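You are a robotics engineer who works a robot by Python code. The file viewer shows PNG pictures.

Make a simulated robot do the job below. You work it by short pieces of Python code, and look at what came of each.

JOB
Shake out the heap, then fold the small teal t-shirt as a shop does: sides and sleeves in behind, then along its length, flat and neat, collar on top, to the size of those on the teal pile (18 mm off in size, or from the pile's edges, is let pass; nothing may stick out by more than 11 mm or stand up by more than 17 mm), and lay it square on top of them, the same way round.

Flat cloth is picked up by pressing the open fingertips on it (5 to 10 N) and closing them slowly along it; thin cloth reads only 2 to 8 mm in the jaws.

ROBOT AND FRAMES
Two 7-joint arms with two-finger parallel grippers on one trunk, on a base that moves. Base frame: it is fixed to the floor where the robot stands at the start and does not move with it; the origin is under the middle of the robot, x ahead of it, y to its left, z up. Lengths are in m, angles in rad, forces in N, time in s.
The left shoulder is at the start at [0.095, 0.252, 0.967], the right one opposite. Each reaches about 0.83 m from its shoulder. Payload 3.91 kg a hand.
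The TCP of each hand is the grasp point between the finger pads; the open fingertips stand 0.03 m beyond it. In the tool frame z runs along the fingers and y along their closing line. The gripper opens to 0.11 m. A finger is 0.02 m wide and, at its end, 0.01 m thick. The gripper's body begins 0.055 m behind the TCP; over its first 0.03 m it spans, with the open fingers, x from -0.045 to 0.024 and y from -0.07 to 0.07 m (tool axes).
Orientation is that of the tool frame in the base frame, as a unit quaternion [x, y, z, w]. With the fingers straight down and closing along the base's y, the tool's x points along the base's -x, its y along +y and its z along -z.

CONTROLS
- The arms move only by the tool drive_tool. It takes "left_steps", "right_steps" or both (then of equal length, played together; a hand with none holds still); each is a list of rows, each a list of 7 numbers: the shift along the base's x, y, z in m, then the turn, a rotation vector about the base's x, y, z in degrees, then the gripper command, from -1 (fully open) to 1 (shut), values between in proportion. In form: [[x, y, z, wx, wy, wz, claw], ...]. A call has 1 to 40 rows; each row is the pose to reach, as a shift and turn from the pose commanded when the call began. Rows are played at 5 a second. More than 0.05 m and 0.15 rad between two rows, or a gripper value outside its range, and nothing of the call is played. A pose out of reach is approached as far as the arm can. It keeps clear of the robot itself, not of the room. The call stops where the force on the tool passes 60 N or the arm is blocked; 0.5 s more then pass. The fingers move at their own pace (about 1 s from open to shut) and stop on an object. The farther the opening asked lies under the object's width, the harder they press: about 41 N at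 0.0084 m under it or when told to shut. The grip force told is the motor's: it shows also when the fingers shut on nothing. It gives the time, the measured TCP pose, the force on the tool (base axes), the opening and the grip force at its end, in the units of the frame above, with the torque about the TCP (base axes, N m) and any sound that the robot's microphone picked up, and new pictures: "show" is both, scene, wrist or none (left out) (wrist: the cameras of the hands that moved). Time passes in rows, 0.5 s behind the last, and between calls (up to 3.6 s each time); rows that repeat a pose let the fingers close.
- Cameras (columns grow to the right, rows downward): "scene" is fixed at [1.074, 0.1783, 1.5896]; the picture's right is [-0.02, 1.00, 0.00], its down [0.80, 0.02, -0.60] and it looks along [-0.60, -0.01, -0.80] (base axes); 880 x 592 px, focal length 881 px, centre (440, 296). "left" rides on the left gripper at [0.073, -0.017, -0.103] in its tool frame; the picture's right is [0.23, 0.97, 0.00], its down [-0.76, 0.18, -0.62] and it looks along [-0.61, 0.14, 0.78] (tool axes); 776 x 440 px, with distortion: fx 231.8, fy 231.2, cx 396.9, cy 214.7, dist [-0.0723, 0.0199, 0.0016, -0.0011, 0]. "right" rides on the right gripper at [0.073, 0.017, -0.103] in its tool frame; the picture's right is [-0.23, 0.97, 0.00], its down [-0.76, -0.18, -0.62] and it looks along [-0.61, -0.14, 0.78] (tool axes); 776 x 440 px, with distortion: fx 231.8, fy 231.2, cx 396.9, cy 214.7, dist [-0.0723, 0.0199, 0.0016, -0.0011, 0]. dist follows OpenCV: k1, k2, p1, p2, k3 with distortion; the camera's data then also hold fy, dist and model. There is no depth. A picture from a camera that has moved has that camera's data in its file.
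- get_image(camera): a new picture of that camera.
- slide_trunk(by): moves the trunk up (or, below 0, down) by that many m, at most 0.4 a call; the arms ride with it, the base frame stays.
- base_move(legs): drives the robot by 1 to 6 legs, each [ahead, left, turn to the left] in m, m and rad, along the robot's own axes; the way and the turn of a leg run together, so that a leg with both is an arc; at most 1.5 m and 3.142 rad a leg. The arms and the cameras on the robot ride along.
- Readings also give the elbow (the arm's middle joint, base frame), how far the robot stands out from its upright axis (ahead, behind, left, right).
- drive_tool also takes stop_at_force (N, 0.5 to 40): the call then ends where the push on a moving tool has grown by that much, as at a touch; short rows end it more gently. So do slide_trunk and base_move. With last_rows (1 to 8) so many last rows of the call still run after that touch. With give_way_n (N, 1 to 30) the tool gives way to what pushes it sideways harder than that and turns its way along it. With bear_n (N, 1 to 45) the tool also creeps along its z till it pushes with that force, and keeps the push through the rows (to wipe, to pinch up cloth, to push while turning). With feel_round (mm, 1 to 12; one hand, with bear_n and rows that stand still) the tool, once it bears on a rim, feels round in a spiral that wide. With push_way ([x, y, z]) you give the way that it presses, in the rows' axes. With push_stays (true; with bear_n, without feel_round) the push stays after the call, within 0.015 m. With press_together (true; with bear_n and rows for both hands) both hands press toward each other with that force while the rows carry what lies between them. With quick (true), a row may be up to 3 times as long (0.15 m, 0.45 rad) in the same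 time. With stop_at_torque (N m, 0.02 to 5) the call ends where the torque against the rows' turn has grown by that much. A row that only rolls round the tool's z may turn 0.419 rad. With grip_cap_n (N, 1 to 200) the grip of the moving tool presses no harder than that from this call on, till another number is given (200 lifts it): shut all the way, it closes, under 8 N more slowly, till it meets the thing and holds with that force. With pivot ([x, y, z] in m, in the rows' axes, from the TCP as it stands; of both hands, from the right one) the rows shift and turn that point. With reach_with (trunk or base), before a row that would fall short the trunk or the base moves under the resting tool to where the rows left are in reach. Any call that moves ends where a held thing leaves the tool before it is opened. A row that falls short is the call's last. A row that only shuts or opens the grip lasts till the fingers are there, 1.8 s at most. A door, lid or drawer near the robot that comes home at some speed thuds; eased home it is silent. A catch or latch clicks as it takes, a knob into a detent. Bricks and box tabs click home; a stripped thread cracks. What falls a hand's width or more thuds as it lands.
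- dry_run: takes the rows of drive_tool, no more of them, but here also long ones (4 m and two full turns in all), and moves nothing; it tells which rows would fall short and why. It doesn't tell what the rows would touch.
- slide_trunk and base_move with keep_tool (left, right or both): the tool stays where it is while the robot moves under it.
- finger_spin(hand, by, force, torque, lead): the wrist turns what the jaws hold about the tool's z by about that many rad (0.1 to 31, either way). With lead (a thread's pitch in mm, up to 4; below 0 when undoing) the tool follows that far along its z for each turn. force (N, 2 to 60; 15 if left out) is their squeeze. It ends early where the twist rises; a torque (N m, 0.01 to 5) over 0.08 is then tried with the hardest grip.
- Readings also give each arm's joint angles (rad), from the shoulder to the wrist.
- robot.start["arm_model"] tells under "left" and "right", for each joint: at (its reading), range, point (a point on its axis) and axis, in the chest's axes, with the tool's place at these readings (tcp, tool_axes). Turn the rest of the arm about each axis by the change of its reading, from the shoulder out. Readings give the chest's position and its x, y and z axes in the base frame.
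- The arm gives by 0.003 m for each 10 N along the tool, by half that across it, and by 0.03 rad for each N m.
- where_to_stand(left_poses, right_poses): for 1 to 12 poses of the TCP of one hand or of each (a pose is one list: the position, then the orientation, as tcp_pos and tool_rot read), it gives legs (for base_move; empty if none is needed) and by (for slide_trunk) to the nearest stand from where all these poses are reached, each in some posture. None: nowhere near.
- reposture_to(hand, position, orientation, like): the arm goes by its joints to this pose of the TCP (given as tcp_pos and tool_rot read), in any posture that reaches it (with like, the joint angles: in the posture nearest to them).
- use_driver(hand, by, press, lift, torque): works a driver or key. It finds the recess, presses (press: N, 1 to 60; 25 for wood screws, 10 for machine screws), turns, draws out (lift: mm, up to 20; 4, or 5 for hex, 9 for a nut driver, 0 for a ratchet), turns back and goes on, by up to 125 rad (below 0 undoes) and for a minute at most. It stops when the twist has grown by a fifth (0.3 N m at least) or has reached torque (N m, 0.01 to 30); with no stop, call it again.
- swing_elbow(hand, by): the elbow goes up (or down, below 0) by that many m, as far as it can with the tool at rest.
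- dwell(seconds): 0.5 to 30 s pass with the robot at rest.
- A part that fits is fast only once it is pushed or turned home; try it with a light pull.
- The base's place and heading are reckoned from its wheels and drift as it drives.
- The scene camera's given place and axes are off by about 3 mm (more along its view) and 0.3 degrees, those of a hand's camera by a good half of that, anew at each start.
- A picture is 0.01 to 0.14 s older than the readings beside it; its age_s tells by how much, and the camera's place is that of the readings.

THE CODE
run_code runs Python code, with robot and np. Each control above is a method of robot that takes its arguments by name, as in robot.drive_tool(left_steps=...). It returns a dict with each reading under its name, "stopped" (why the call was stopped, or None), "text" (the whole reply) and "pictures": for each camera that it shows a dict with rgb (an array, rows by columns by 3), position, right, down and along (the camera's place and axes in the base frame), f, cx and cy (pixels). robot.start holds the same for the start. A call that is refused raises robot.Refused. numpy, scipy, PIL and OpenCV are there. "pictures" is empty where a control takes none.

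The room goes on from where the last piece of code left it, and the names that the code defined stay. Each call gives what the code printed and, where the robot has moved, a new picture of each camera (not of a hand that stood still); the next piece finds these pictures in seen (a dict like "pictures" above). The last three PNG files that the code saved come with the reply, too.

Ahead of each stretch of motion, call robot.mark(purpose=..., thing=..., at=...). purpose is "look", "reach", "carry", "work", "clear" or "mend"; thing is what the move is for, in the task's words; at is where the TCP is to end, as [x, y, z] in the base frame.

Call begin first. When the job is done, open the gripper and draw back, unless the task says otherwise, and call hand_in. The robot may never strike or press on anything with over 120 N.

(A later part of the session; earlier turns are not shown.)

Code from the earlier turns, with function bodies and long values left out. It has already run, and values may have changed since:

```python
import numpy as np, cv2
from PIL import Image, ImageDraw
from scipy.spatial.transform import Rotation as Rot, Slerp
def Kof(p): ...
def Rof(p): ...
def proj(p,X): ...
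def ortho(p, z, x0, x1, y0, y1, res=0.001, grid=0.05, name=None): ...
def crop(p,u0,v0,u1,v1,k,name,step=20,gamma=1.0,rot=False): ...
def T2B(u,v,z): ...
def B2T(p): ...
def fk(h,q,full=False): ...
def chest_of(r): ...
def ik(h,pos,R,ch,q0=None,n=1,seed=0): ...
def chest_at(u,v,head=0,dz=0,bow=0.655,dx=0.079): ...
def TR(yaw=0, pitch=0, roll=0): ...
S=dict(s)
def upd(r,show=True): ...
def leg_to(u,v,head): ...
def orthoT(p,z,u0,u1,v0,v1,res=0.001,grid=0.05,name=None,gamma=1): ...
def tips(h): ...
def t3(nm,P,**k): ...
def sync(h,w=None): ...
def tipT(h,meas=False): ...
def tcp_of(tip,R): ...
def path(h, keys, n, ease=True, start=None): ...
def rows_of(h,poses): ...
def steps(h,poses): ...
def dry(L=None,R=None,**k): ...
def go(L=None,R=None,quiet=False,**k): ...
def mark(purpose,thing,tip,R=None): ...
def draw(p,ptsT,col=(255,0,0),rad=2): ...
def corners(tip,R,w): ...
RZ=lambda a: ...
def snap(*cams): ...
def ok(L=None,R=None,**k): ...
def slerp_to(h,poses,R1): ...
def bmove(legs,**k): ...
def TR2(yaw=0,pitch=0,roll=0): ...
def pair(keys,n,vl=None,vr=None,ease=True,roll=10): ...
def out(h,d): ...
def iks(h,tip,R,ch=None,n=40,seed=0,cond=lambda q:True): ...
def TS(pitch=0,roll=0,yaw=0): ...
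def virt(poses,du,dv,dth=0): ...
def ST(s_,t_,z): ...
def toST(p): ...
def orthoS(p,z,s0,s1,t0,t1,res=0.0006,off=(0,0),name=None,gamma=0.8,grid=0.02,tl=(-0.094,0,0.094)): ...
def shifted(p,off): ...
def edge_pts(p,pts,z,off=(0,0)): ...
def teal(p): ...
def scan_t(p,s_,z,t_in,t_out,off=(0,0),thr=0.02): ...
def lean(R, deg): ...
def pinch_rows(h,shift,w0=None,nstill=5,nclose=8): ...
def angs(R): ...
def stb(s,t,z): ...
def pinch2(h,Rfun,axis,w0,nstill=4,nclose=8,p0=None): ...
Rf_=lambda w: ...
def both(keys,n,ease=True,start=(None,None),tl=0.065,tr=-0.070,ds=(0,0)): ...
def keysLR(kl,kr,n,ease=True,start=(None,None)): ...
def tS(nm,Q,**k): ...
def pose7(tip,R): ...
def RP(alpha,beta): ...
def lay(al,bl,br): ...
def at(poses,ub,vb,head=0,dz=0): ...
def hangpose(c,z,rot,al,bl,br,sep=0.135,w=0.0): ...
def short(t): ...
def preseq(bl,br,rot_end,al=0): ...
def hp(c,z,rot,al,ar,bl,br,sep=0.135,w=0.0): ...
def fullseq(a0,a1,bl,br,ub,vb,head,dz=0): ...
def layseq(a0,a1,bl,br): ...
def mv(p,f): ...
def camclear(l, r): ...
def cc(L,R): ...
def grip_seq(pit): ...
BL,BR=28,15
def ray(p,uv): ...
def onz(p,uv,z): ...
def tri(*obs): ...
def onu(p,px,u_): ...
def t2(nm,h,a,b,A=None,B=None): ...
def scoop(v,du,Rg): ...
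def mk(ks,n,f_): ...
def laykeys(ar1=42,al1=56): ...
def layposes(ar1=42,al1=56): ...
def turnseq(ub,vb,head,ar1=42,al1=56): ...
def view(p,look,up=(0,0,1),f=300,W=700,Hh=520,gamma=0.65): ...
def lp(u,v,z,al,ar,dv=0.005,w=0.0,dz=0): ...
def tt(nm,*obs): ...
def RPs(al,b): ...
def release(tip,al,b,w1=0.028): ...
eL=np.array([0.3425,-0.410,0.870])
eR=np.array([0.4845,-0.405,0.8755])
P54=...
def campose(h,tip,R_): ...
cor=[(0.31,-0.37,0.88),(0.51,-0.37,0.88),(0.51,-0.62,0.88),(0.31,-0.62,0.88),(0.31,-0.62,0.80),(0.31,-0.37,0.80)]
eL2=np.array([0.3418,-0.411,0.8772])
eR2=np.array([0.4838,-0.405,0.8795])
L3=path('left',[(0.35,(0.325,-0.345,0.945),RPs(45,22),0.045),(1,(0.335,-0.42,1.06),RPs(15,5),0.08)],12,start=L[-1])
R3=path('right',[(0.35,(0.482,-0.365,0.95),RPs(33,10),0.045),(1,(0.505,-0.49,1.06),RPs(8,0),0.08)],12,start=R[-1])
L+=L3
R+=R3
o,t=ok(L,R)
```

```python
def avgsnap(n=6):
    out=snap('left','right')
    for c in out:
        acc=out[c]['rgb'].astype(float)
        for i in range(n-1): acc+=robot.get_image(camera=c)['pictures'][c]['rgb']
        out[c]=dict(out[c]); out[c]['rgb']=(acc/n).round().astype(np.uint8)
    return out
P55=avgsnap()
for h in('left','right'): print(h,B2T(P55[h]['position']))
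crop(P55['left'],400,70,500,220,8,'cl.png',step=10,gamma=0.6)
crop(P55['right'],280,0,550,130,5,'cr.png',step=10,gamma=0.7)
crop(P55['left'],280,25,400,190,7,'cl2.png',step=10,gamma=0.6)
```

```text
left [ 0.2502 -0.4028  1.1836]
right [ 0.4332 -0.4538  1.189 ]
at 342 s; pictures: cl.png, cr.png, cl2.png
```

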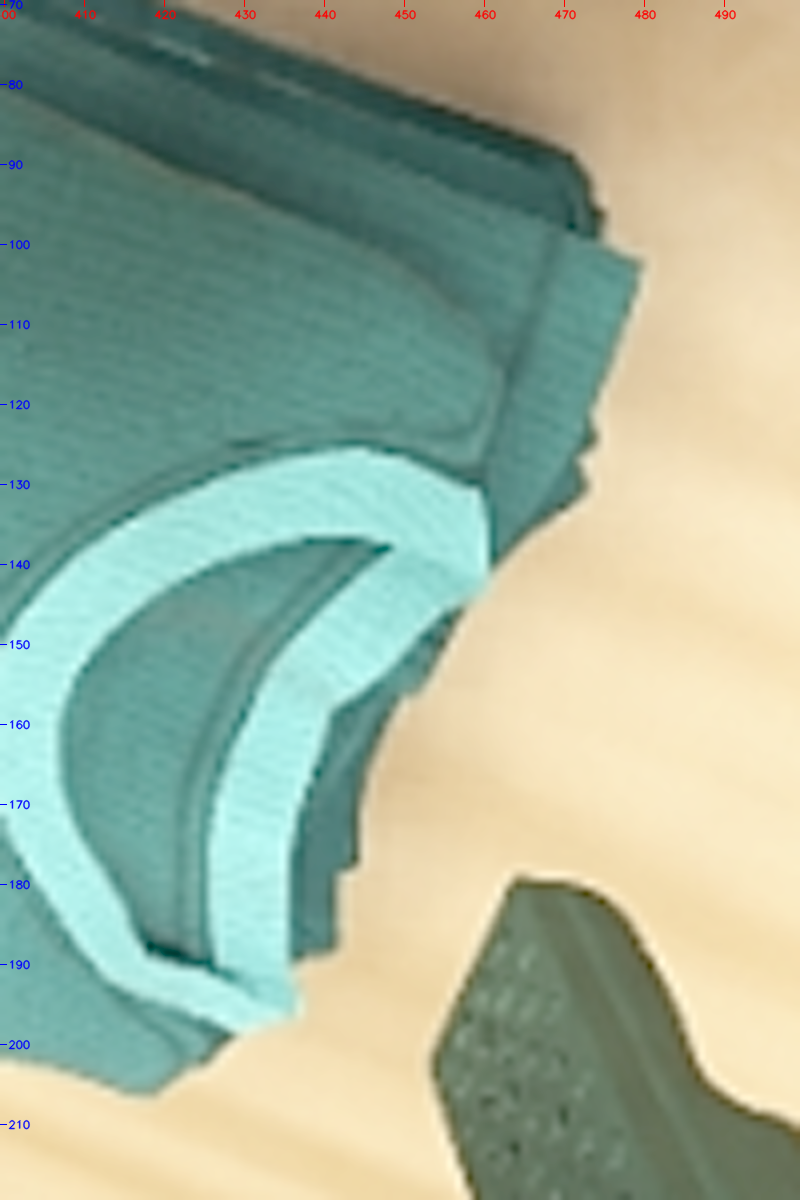

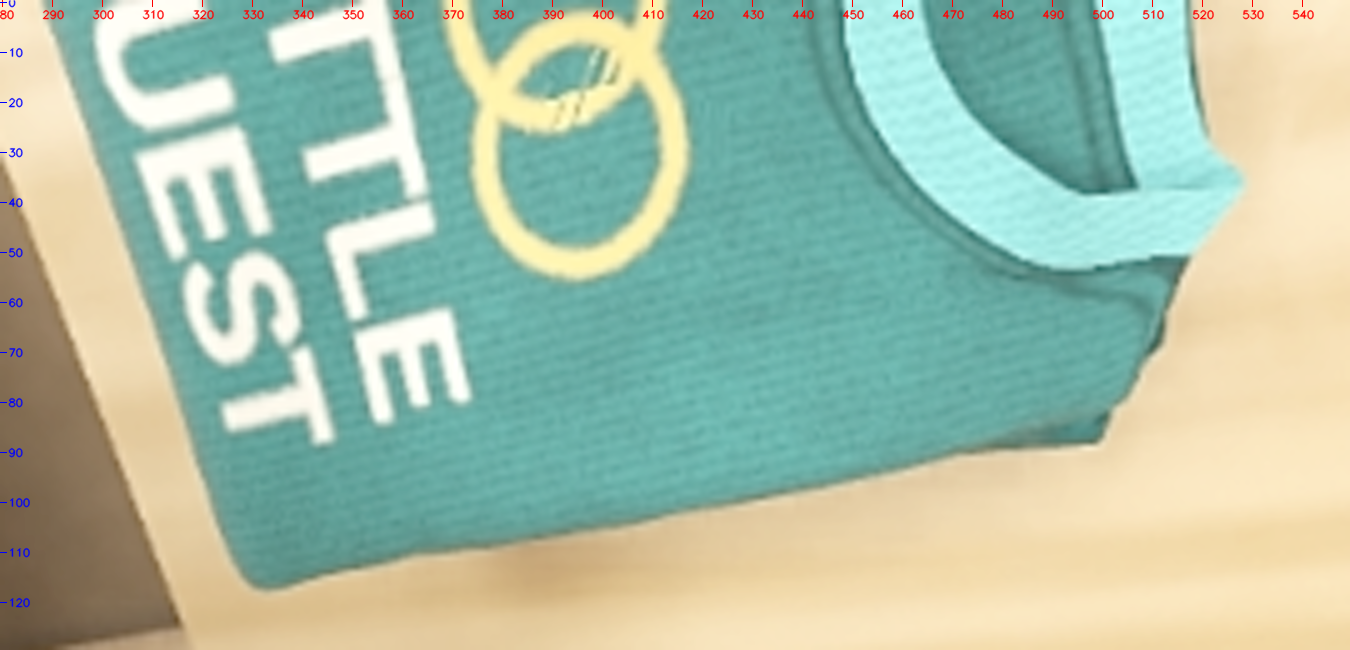

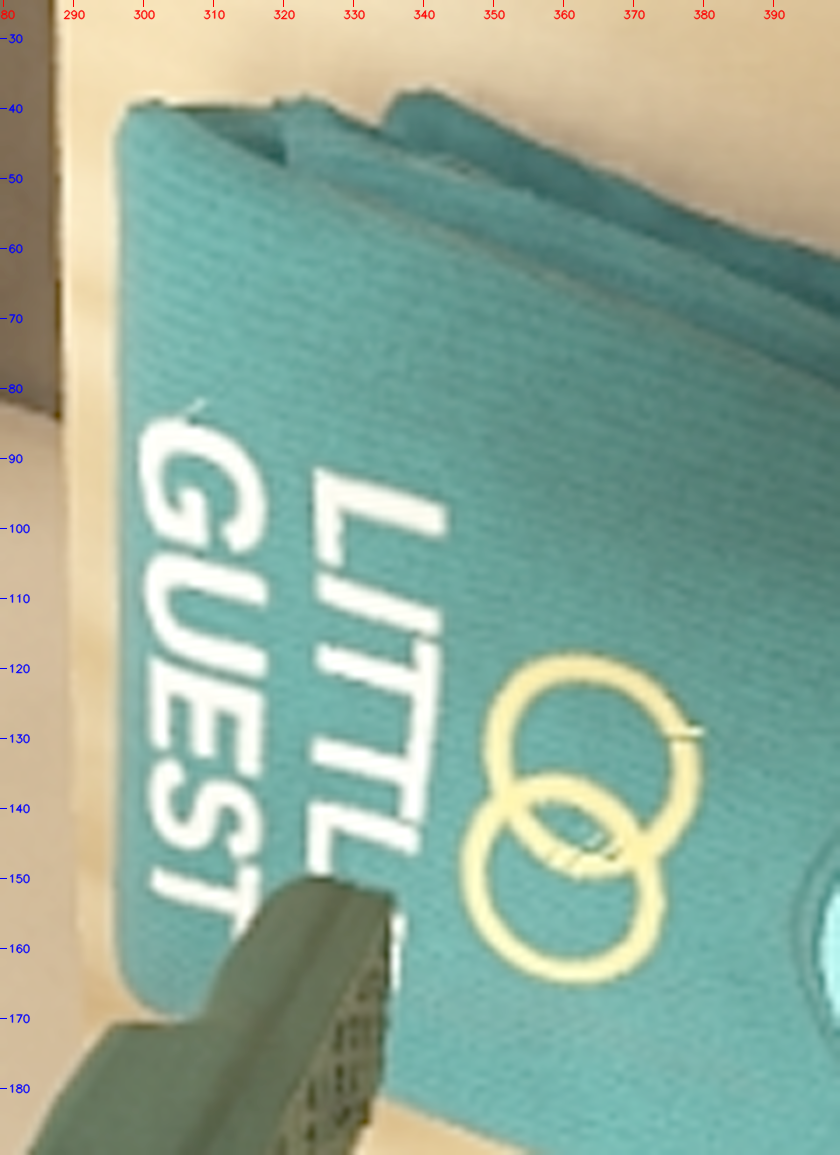

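```python
Lp,Rp=P55['left'],P55['right']
for nm,a,b in(('ring cross fold side',(352,139.5),(379,19)),('ring cross neck side',(371.5,146.5),(408,11)),('T foot',(301.5,150.5),(324.5,83)),('L2 corner',(324,139.5),(345,46.5)),('L2 top',(339,146),(366,46)),('E corner',(301,118.5),(306.5,30.5)),('T2 foot',(324,132),(341,33)),
               ('far neck tip',(436.5,195.5),(528,36)),('collar join',(426,191),(507,37)),('far shoulder',(418.5,206),(505,80)),('collar base',(429,198.5),(517,50.5))):
    tt(nm,(Lp,a),(Rp,b))
for z in(0.802,):
    print('table end L',[B2T(onz(Lp,px,z))[:2].round(4).tolist() for px in((287.5,10),(288.5,84),(291,150))],'R',[B2T(onz(Rp,px,z))[:2].round(4).tolist() for px in((280,33),(316,126),(343,200))])
    print('table far L',[B2T(onz(Lp,px,z))[:2].round(4).tolist() for px in((320,216),(430,259),(700,366))],'R',[B2T(onz(Rp,px,z))[:2].round(4).tolist() for px in((345,201),(450,195),(700,176))])
for z in(0.803,0.808): print(z,'pile bottom near side',[B2T(onz(Lp,px,z))[:2].round(4).tolist() for px in((340.5,37.5),(335,42),(380,56),(440,77),(470,88))])
for z in(0.866,0.875): print(z,'hem',[B2T(onz(Lp,px,z))[:2].round(4).tolist() for px in((479.5,102.5),(473,121),(473,130),(451,156),(444,177),(442,188),(323,38.5),(355,52),(400,71),(440,89))])
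for z in(0.88,0.89,0.9): print(z,'top',[B2T(onz(Lp,px,z))[:2].round(4).tolist() for px in((460.5,141),(459.5,130),(462,117),(448,102),(400,81),(350,60),(301,39),(296,46),(296,100),(296,158))])
for z in(0.875,0.885,0.895): print(z,'R',[B2T(onz(Rp,px,z))[:2].round(4).tolist() for px in((499.5,88),(470,90.5),(400,105),(333,117.5),(325,108),(290,3))])
```

```text
ring cross fold side [ 0.4111 -0.5112  0.8905] [0.0024, 0.0024]
ring cross neck side [ 0.4117 -0.4809  0.8906] [0.0026, 0.0026]
T foot [ 0.4551 -0.5911  0.8951] [0.0016, 0.0016]
L2 corner [ 0.4258 -0.5548  0.8909] [0.0021, 0.0021]
L2 top [ 0.4309 -0.5325  0.8862] [0.002, 0.002]
E corner [ 0.4021 -0.589   0.8962] [0.0016, 0.0016]
T2 foot [ 0.4131 -0.5543  0.8923] [0.0022, 0.0022]
far neck tip [ 0.4568 -0.3668  0.8871] [0.0035, 0.0035]
collar join [ 0.4541 -0.3858  0.8882] [0.0021, 0.0021]
far shoulder [ 0.496  -0.386   0.8778] [0.0038, 0.0038]
collar base [ 0.468  -0.3759  0.8856] [0.0031, 0.0031]
table end L [[0.2909, -0.6692], [0.3958, -0.675], [0.529, -0.6793]] R [[0.3853, -0.671], [0.5239, -0.6768], [0.6868, -0.6884]]
table far L [[0.6953, -0.6102], [0.7025, -0.3093], [0.7292, 0.4543]] R [[0.6901, -0.6848], [0.7043, -0.461], [0.7177, -0.0429]]
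0.803 pile bottom near side [[0.3052, -0.583], [0.3129, -0.5912], [0.3131, -0.5194], [0.315, -0.4262], [0.3159, -0.3801]]
0.808 pile bottom near side [[0.3044, -0.5806], [0.3121, -0.5888], [0.3123, -0.5178], [0.3142, -0.4259], [0.315, -0.3804]]
0.866 hem [[0.3167, -0.3663], [0.3401, -0.3642], [0.3508, -0.3593], [0.396, -0.3722], [0.4324, -0.369], [0.4524, -0.3648], [0.3026, -0.5764], [0.3067, -0.5326], [0.3119, -0.4718], [0.317, -0.4177]]
0.875 hem [[0.3148, -0.3673], [0.3375, -0.3653], [0.348, -0.3605], [0.3919, -0.373], [0.4272, -0.37], [0.4467, -0.3658], [0.3011, -0.5715], [0.3051, -0.5289], [0.3101, -0.4698], [0.3151, -0.4173]]
0.88 top [[0.3652, -0.37], [0.3521, -0.3768], [0.336, -0.3803], [0.3249, -0.4029], [0.3197, -0.4661], [0.3142, -0.5322], [0.3076, -0.5982], [0.3168, -0.6054], [0.3851, -0.6086], [0.4845, -0.6141]]
0.89 top [[0.3614, -0.371], [0.3488, -0.3777], [0.3332, -0.3811], [0.3224, -0.4029], [0.3174, -0.464], [0.3121, -0.5279], [0.3057, -0.5917], [0.3146, -0.5987], [0.3806, -0.6018], [0.4768, -0.6072]]
0.9 top [[0.3576, -0.3721], [0.3454, -0.3786], [0.3304, -0.3818], [0.32, -0.4029], [0.3151, -0.4619], [0.31, -0.5236], [0.3039, -0.5853], [0.3124, -0.5921], [0.3762, -0.5951], [0.4691, -0.6002]]
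0.875 R [[0.5056, -0.3876], [0.5023, -0.4217], [0.5032, -0.5093], [0.5007, -0.6047], [0.4863, -0.6109], [0.3731, -0.6041]]
0.885 R [[0.5033, -0.3897], [0.5001, -0.4227], [0.501, -0.5075], [0.4985, -0.5999], [0.4846, -0.6059], [0.3751, -0.5993]]
0.895 R [[0.501, -0.3918], [0.4979, -0.4237], [0.4987, -0.5057], [0.4964, -0.5951], [0.4829, -0.6009], [0.377, -0.5945]]
at 342 s; pictures: none, as the robot has not moved
```

```python
sync('left')
Rk=RPs(15,5)
L=path('left',[(1,(0.348,-0.410,0.925),Rk,0.0)],7)
o,t=ok(L,None); print(o,t,steps('left',L))
mark('reach','near shoulder of the folded t-shirt',L[-1][0],Rk)
r=go(L)
P56=avgsnap()
Image.fromarray((255*(P56['left']['rgb'][:270,80:560]/255.)**0.6).astype(np.uint8)).resize((1440,810),Image.LANCZOS).save('n_left.png')
crop(P56['left'],370,50,520,200,7,'cl.png',step=10,gamma=0.55)
```

```text
True every row is in reach (np.float64(0.024653792625774044), 0.0025210533276611184)
left tip [ 0.3481 -0.4111  0.9246] err 0.0013 0.010 F [0.5, -0.3, 0.4] w 0.0 gf 31.4 q [ 2.22 -0.04 -1.7   1.32  1.78 -1.21  1.15] elb [ 0.18 -0.09  1.16]
stopped: None ['time: 343.4', "left joints allow a turn about the tool's z of: [4.014, -1.92]", 'stops so far: 1']
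at 343 s; pictures: scene, left, n_left.png, cl.png
```

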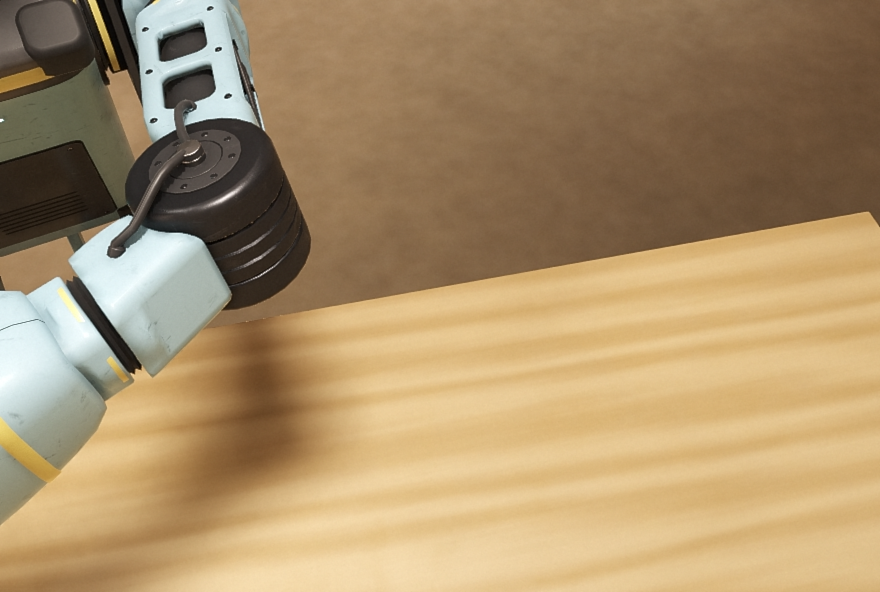

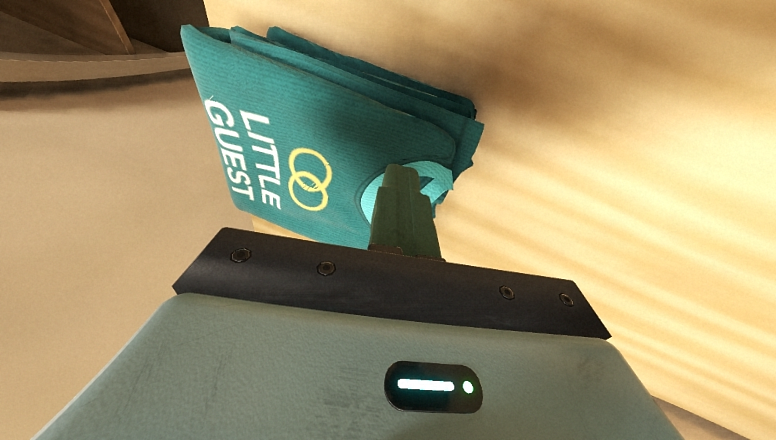

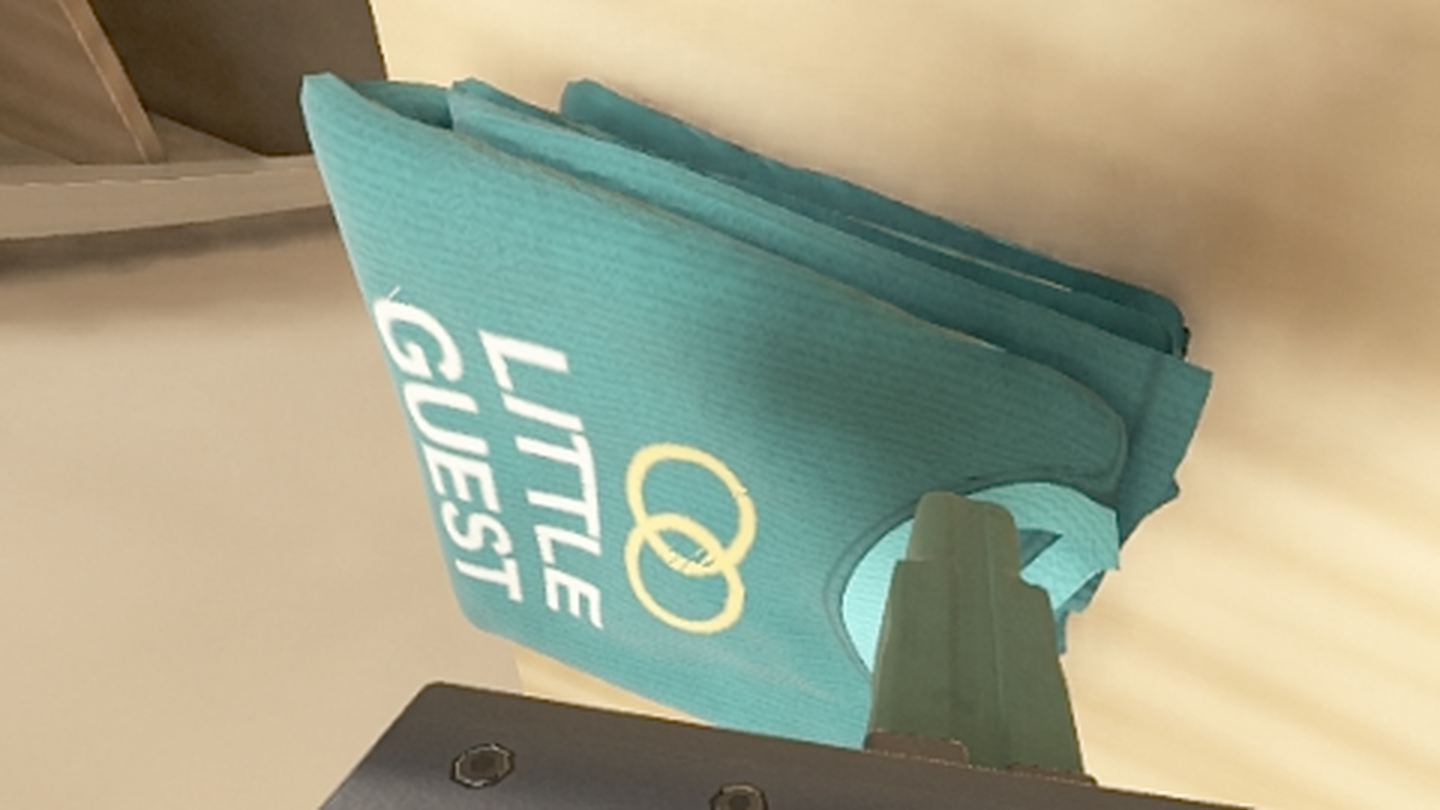

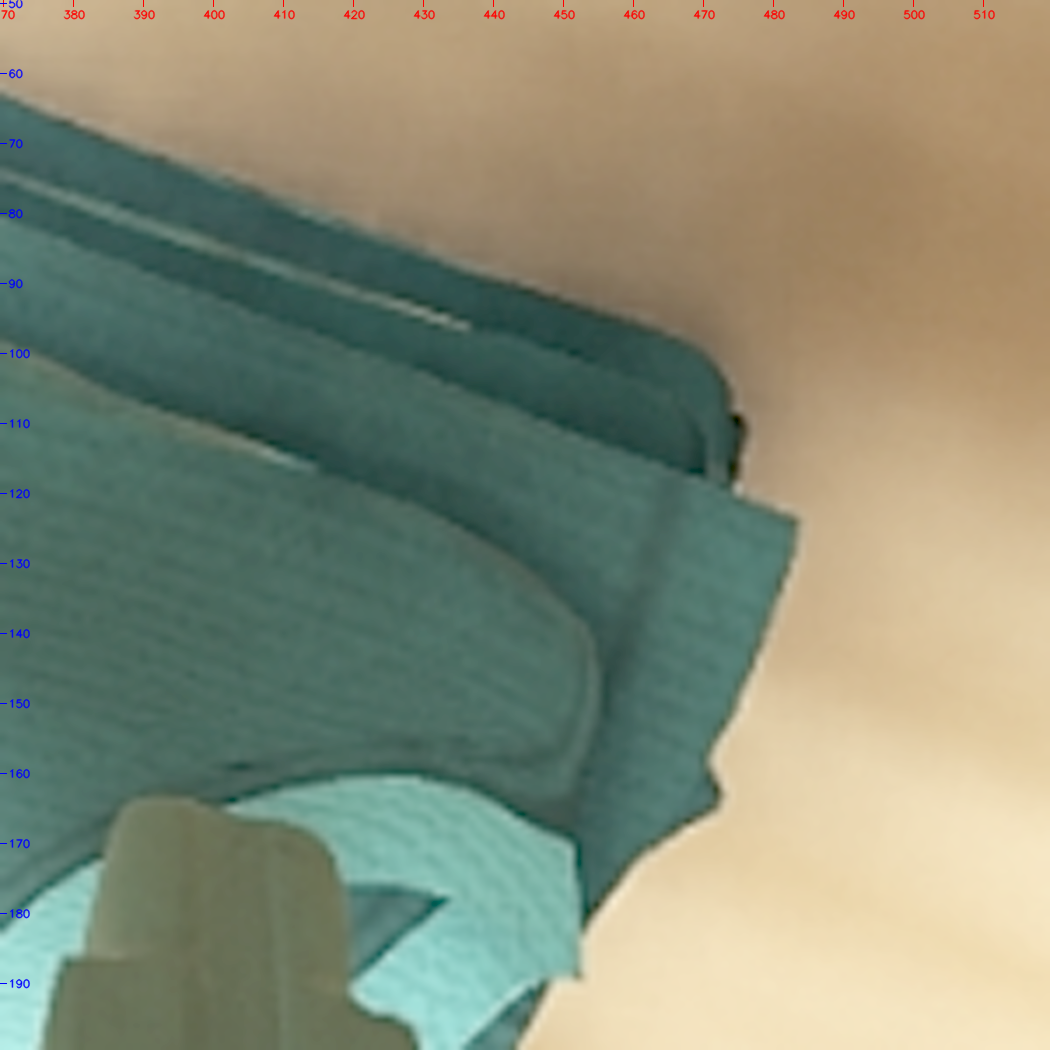

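```python
A_,B_=P55['left'],P56['left']
for nm,a,b in(('hem corner',(479.5,102.5),(483.5,124)),('pile neck',(473,130),(472.5,163.5)),('neck tip',(460.5,141.5),(452.5,189)),('collar base',(459.5,130.5),(451.5,170)),('shoulder',(462,116),(454.5,141)),
   ('collar join',(448.5,137.7),(433.5,178)),('fold top near',(301,38.7),(188.5,24)),('fold top2',(297.5,39.5),(181.5,25.5)),('fold low near',(323,38.3),(235.5,26)),('fold inner',(320.3,48),(231,43)),('pile bottom fold',(340.5,37.3),(273.5,26.5)),
   ('L corner',(324.3,91.3),(239.5,109.5)),('L top',(343,97),(269,117)),('ring cross',(352,139.5),(294,177)),('ring cross2',(371.5,146.5),(323,189)),('T foot',(301.5,150.5),(232,188))):
    tt(nm,(A_,a),(B_,b))
orthoT(B_,0.877,0.28,0.42,-0.47,-0.33,res=0.0002,grid=0.01,gamma=0.6,name='o.png');
```

```text
hem corner [ 0.3189 -0.3647  0.8548] [0.0004, 0.0004]
pile neck [ 0.3561 -0.357   0.8494] [0.0001, 0.0001]
neck tip [ 0.3588 -0.3714  0.8985] [0.0003, 0.0003]
collar base [ 0.351  -0.3766  0.8849] [0.0004, 0.0004]
shoulder [ 0.3476 -0.3783  0.8345] [0.0008, 0.0008]
collar join [ 0.3668 -0.3865  0.879 ] [0.0003, 0.0003]
fold top near [ 0.3044 -0.591   0.8911] [0.0008, 0.0008]
fold top2 [ 0.3057 -0.5933  0.8947] [0.0007, 0.0007]
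fold low near [ 0.3024 -0.5786  0.862 ] [0.0006, 0.0006]
fold inner [ 0.3126 -0.5764  0.872 ] [0.0001, 0.0001]
pile bottom fold [ 0.3017 -0.5738  0.8224] [0.0005, 0.0005]
L corner [ 0.3537 -0.5554  0.8978] [0.0006, 0.0006]
L top [ 0.3552 -0.5321  0.892 ] [0.0007, 0.0007]
ring cross [ 0.4105 -0.5141  0.8902] [0.0005, 0.0005]
ring cross2 [ 0.4114 -0.4831  0.8906] [0.0005, 0.0005]
T foot [ 0.4542 -0.5933  0.8953] [0.0009, 0.0009]
at 343 s; pictures: o.png
```

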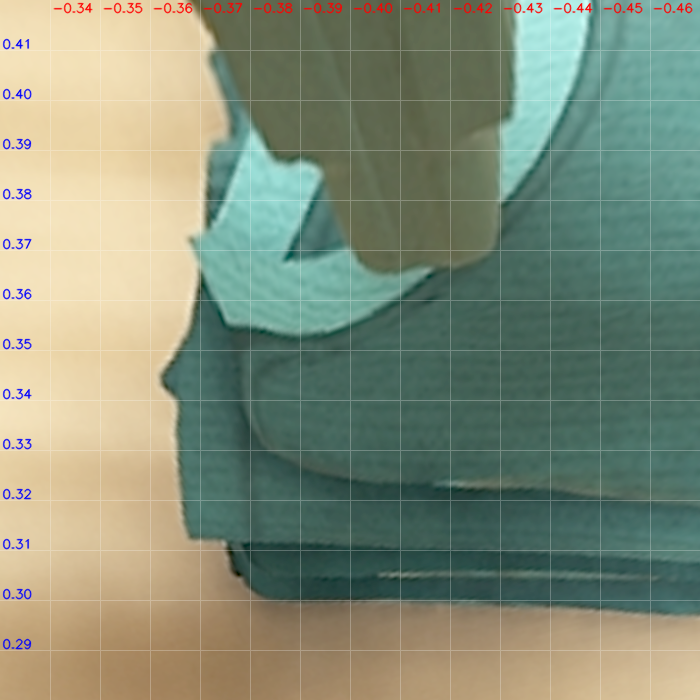

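```python
L=path('left',[(0.6,(0.342,-0.410,0.89),Rk,0.0),(1,(0.342,-0.410,0.8785),Rk,0.0)],5)
mark('work','near shoulder of the folded t-shirt: smooth it over the hem',(0.331,-0.395,0.8785),Rk)
r=go(L)
P57=snap('left')
L=path('left',[(0.6,(0.331,-0.394,0.8785),Rk,0.0),(1,(0.333,-0.394,0.925),Rk,0.0)],10)
r=go(L)
P58=avgsnap()
a=orthoT(P56['left'],0.877,0.28,0.44,-0.63,-0.33,res=0.0003,grid=0.02,gamma=0.6)
b=orthoT(P58['left'],0.877,0.28,0.44,-0.63,-0.33,res=0.0003,grid=0.02,gamma=0.6)
Image.fromarray(np.vstack([a,b])).save('o.png')
crop(P58['left'],340,50,520,220,6,'cl.png',step=10,gamma=0.55)
```

```text
left tip [ 0.343  -0.4104  0.8782] err 0.0012 0.007 F [0.2, -0.3, 0.6] w 0.0 gf 32.2 q [ 2.16 -0.04 -1.77  1.35  1.73 -1.12  1.18] elb [ 0.18 -0.09  1.14]
stopped: None ['time: 344.9', "left joints allow a turn about the tool's z of: [4.189, -1.92]", 'stops so far: 1']
left tip [ 0.3335 -0.3941  0.9243] err 0.0009 0.010 F [0.4, 0.0, 0.0] w 0.0 gf 31.8 q [ 2.26  0.03 -1.73  1.44  1.79 -1.18  1.2 ] elb [ 0.18 -0.07  1.17]
stopped: None ['time: 347.3', "left joints allow a turn about the tool's z of: [4.189, -2.094]", 'stops so far: 1']
at 347 s; pictures: scene, left, o.png, cl.png
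```

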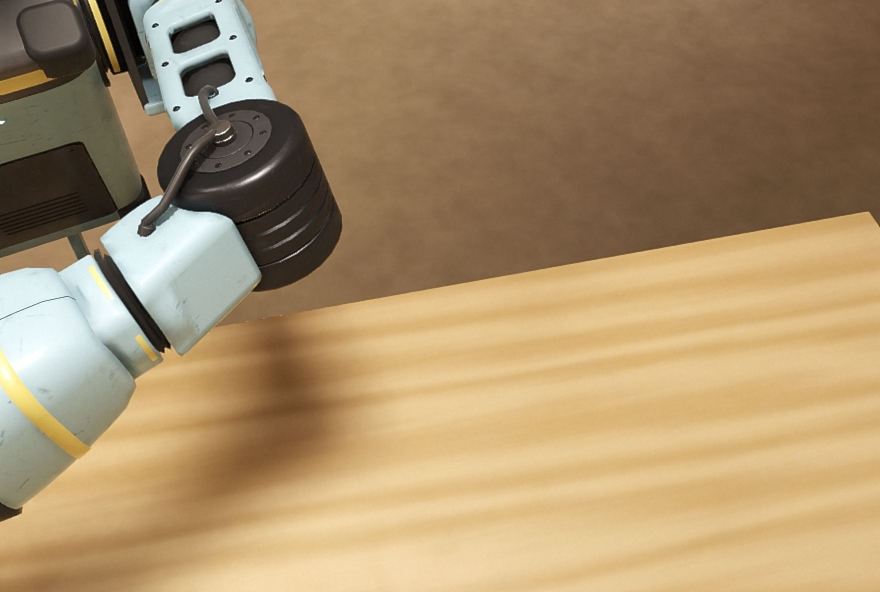

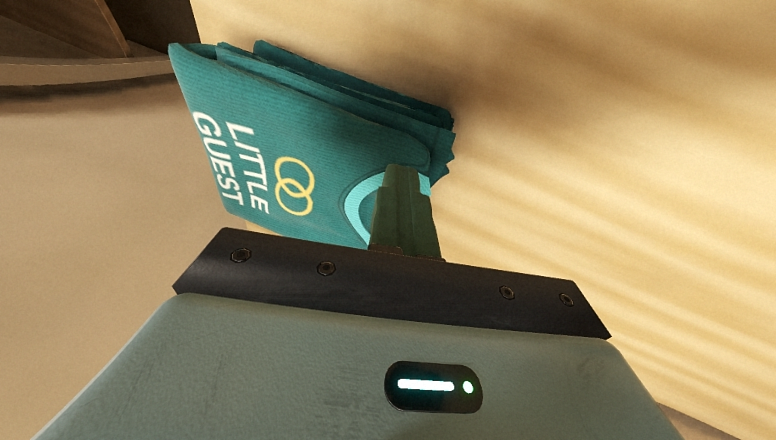

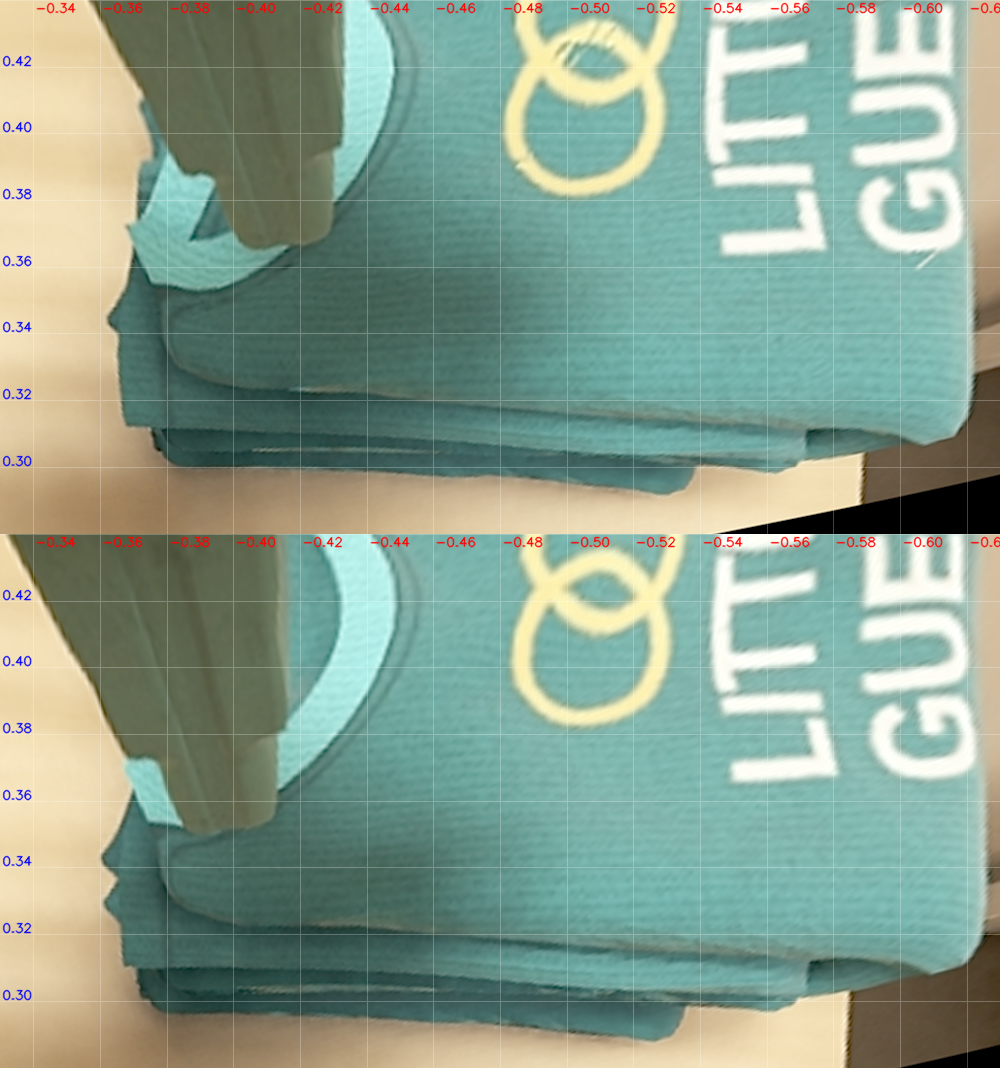

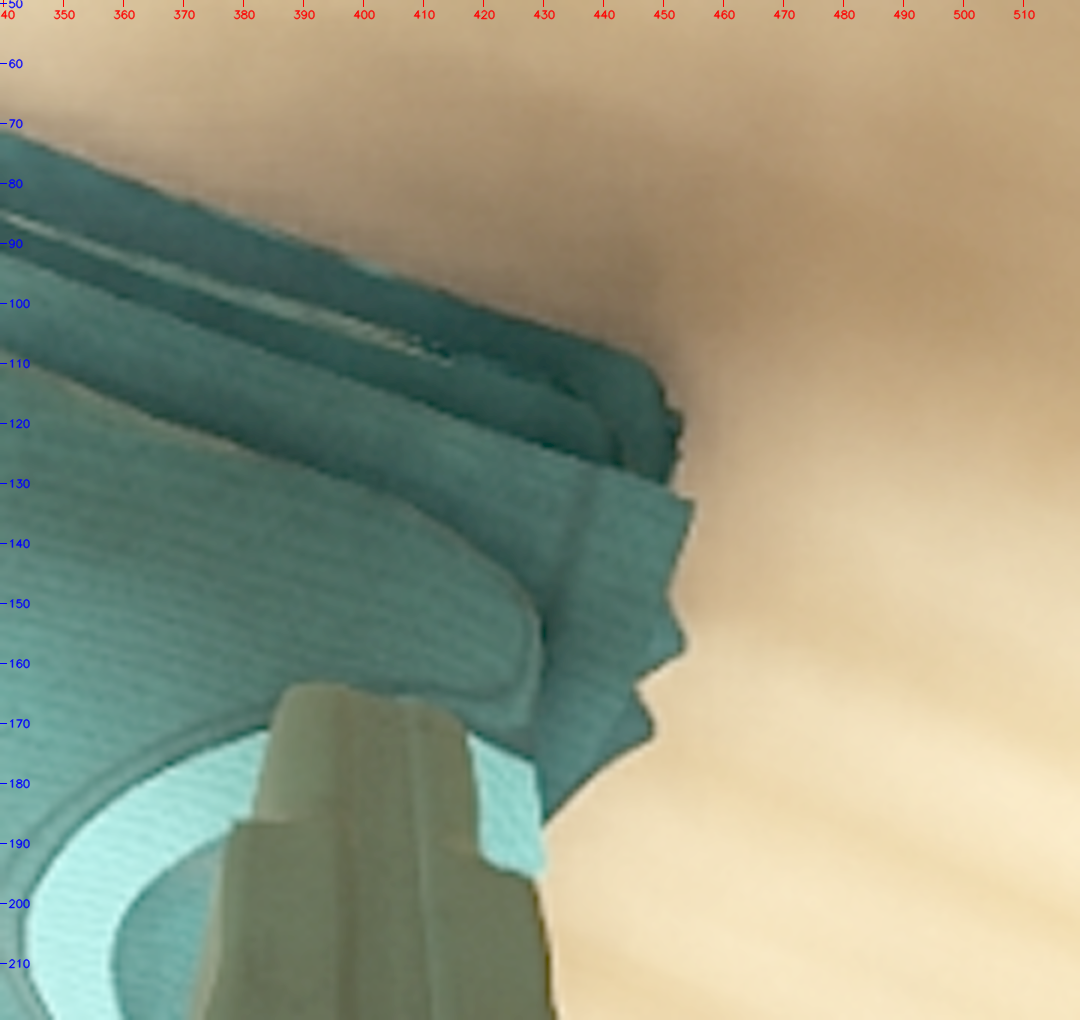

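```python
crop(P57['left'],370,90,520,240,7,'cl.png',step=10,gamma=0.55)
crop(P55['left'],425,105,485,170,16,'cl2.png',step=5,gamma=0.6)
print(B2T(P57['left']['position']),B2T(P58['left']['position']))
tt('collar base',(P55['left'],(459.5,130.5)),(P56['left'],(451.5,170)),(P58['left'],(428.5,177)))
tt('hem corner',(P55['left'],(479.5,102.5)),(P56['left'],(483.5,124)),(P58['left'],(455,133.5)))
tt('pile neck',(P55['left'],(473,130)),(P56['left'],(472.5,163.5)),(P58['left'],(448.5,171)))
```

```text
[ 0.2584 -0.3945  1.0055] [ 0.249  -0.3785  1.0519]
collar base [ 0.3544 -0.3753  0.8765] [0.0011, 0.0008, 0.001]
hem corner [ 0.3179 -0.3654  0.8579] [0.0005, 0.0006, 0.0007]
pile neck [ 0.3549 -0.3577  0.8527] [0.0003, 0.0002, 0.0004]
at 347 s; pictures: cl.png, cl2.png
```

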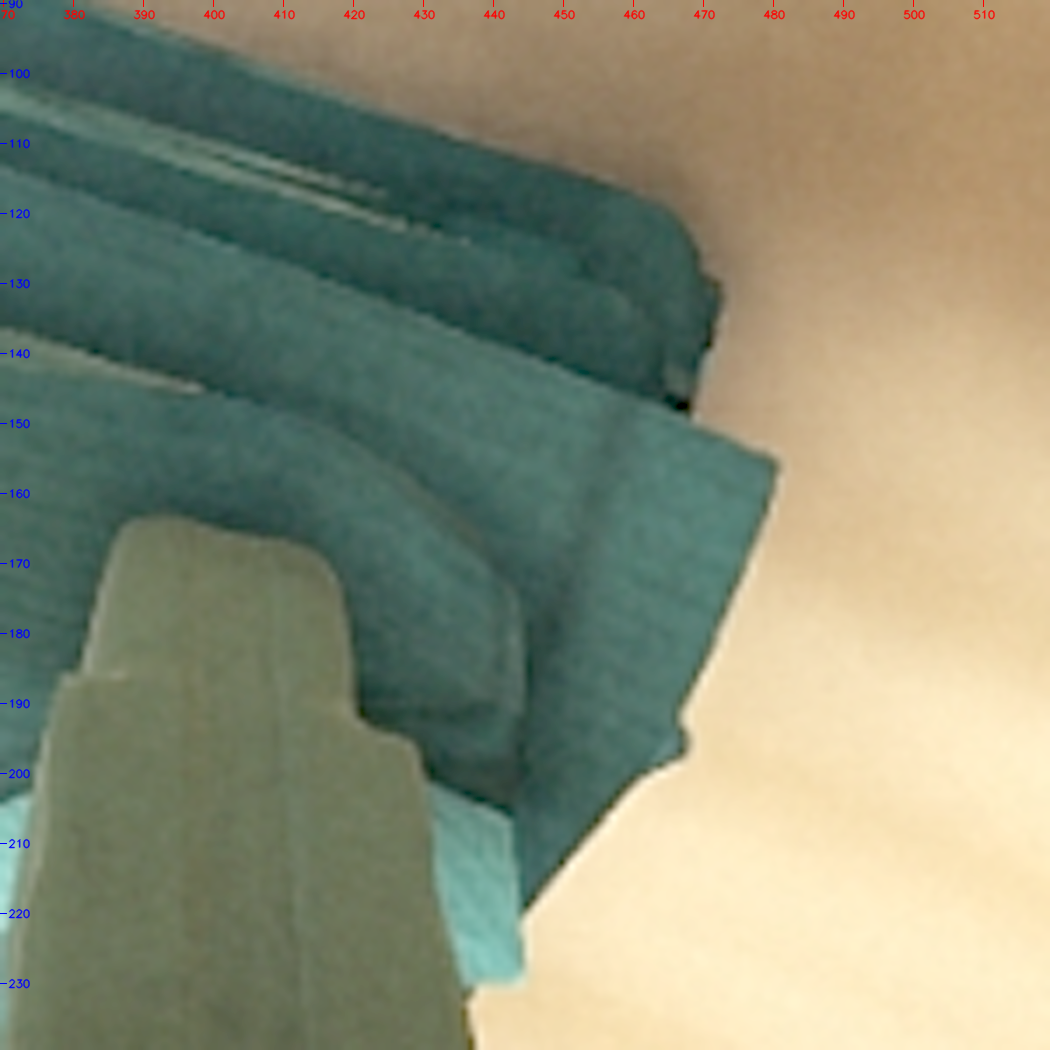

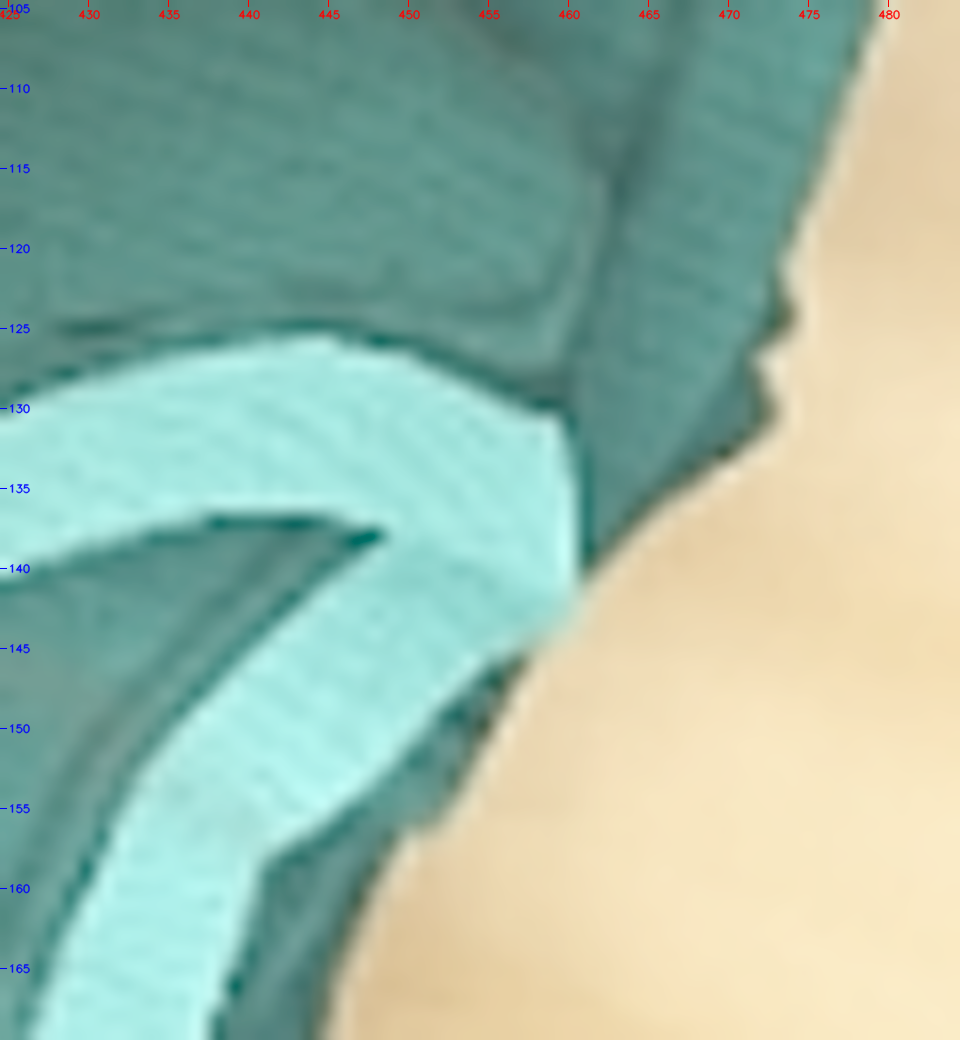

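```python
tt('neck tip',(P55['left'],(460.3,143)),(P56['left'],(452.5,189)),(P57['left'],(444.5,229.5)),(P58['left'],(430,196)))
tt('neck tip',(P55['left'],(460.3,143)),(P57['left'],(444.5,229.5)))
tt('neck tip',(P56['left'],(452.5,189)),(P57['left'],(444.5,229.5)))
tt('collar base',(P55['left'],(459.5,130.5)),(P56['left'],(451.5,170)),(P57['left'],(442.5,206)))
tt('stitch',(P55['left'],(458,122.5)),(P56['left'],(449.5,156.5)),(P57['left'],(440,189.5)))
tt('hem corner',(P55['left'],(479.5,102.5)),(P56['left'],(483.5,124)),(P57['left'],(480.7,155.5)))
tt('hem stitch end',(P55['left'],(469.5,98)),(P56['left'],(466,117)),(P57['left'],(458.5,146)))
for z in(0.87,0.875): print([B2T(onz(P57['left'],px,z)).round(4).tolist() for px in((443,175),(418,152),(398,145),(467,192),(460,202))])
```

```text
neck tip [ 0.3668 -0.3686  0.8842] [0.0011, 0.0008, 0.0004, 0.0012]
neck tip [ 0.3658 -0.3691  0.8849] [0.0006, 0.0006]
neck tip [ 0.3698 -0.3679  0.8804] [0.0004, 0.0004]
collar base [ 0.3545 -0.3757  0.876 ] [0.0007, 0.001, 0.0006]
stitch [ 0.3484 -0.3808  0.8667] [0.0007, 0.0008, 0.0004]
hem corner [ 0.3175 -0.3653  0.8604] [0.0005, 0.0004, 0.0004]
hem stitch end [ 0.3173 -0.3796  0.8579] [0.0004, 0.0002, 0.0004]
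[[0.3345, -0.383, 0.87], [0.3249, -0.4032, 0.87], [0.3248, -0.4166, 0.87], [0.3405, -0.3638, 0.87], [0.3499, -0.3648, 0.87]]
[[0.3316, -0.3834, 0.875], [0.3224, -0.4028, 0.875], [0.3223, -0.4158, 0.875], [0.3374, -0.3649, 0.875], [0.3466, -0.3659, 0.875]]
at 347 s; pictures: none, as the robot has not moved
```

```python
crop(P56['left'],415,160,485,235,14,'cl.png',step=5,gamma=0.55)
tt('flap corner',(P55['left'],(451.5,156.3)),(P56['left'],(442.3,202.7)))
for z in(0.86,0.87,0.88): print(z,[B2T(onz(P55['left'],px,z)).round(4).tolist() for px in((451.5,156.3),(457,146),(441,158.5))])
Rt=RPs(42,8); n_=np.array([0,-np.cos(np.radians(42)),np.sin(np.radians(42))])
def fz(u,v,z,w): return (np.array([u,v,z])+n_*max(w,0.003)/2,Rt,w)
seq=[fz(0.364,-0.35,0.877,0.026),fz(0.364,-0.379,0.873,0.026),fz(0.364,-0.379,0.873,0),fz(0.352,-0.358,0.895,0),fz(0.35,-0.33,0.88,0.02)]
print(ok(seq,None))
```

```text
flap corner [ 0.3934 -0.371   0.8718] [0.0009, 0.0009]
0.86 [[0.3989, -0.3707, 0.86], [0.3813, -0.3695, 0.86], [0.4079, -0.3838, 0.86]]
0.87 [[0.3943, -0.3717, 0.87], [0.3773, -0.3705, 0.87], [0.403, -0.3844, 0.87]]
0.88 [[0.3897, -0.3727, 0.88], [0.3732, -0.3715, 0.88], [0.3981, -0.385, 0.88]]
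(True, 'every row is in reach')
at 347 s; pictures: scene, cl.png
```

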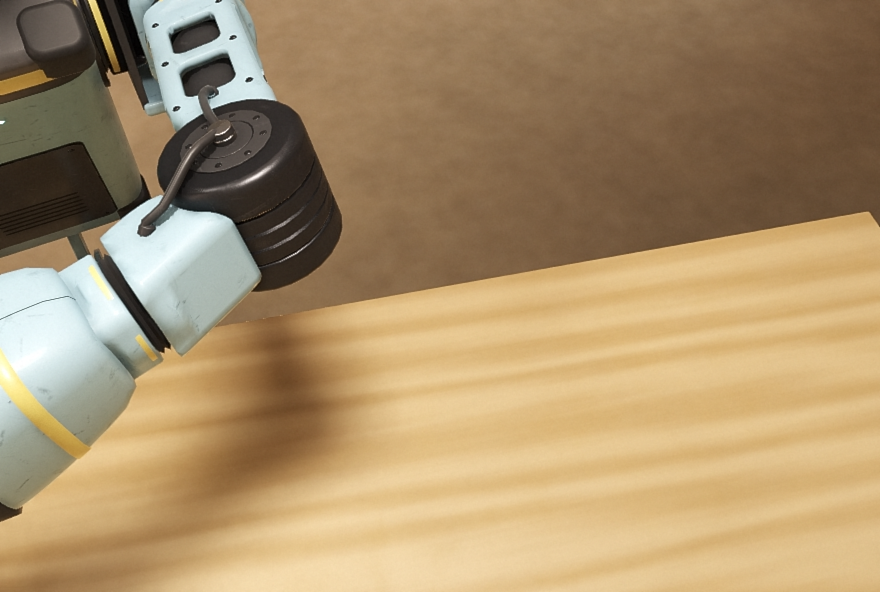

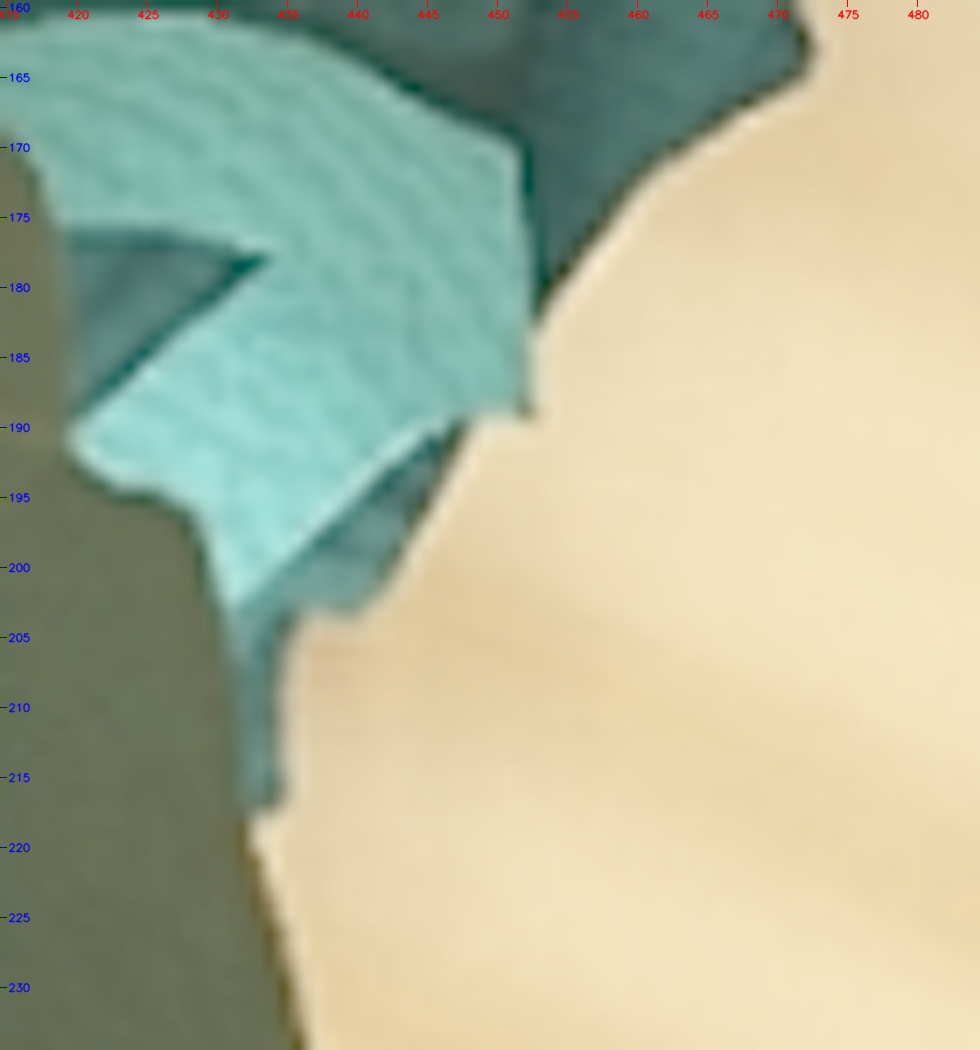

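```python
k1=fz(0.358,-0.362,0.905,0.026);k2=fz(0.363,-0.356,0.878,0.026);k3=fz(0.363,-0.372,0.8745,0.026);k4=fz(0.363,-0.381,0.8735,0.026)
L=path('left',[(0.4,*k1),(0.68,*k2),(0.87,*k3),(1,*k4)],12)
L+=[fz(0.363,-0.381,0.8735,w) for w in(0.019,0.011,0,0,0)]
o,t=ok(L,None); print(o,t,steps('left',L))
mark('reach','near collar tip of the folded t-shirt',L[-1][0],Rt)
r=go(L)
P59=avgsnap(4)
crop(P59['left'],330,80,500,240,7,'cl.png',step=10,gamma=0.55)
```

```text
True every row is in reach (np.float64(0.013391813808345148), 0.12305444575335134)
left tip [ 0.364  -0.383   0.8743] err 0.0014 0.009 F [0.3, -1.2, 1.2] w 0.0042 gf 15.9 q [ 1.94  0.27 -1.62  1.5   1.74 -0.78  0.96] elb [0.16 0.01 1.07]
stopped: None ['time: 350.8', "left joints allow a turn about the tool's z of: [3.84, -2.618]", 'stops so far: 1']
at 351 s; pictures: scene, left, cl.png
```

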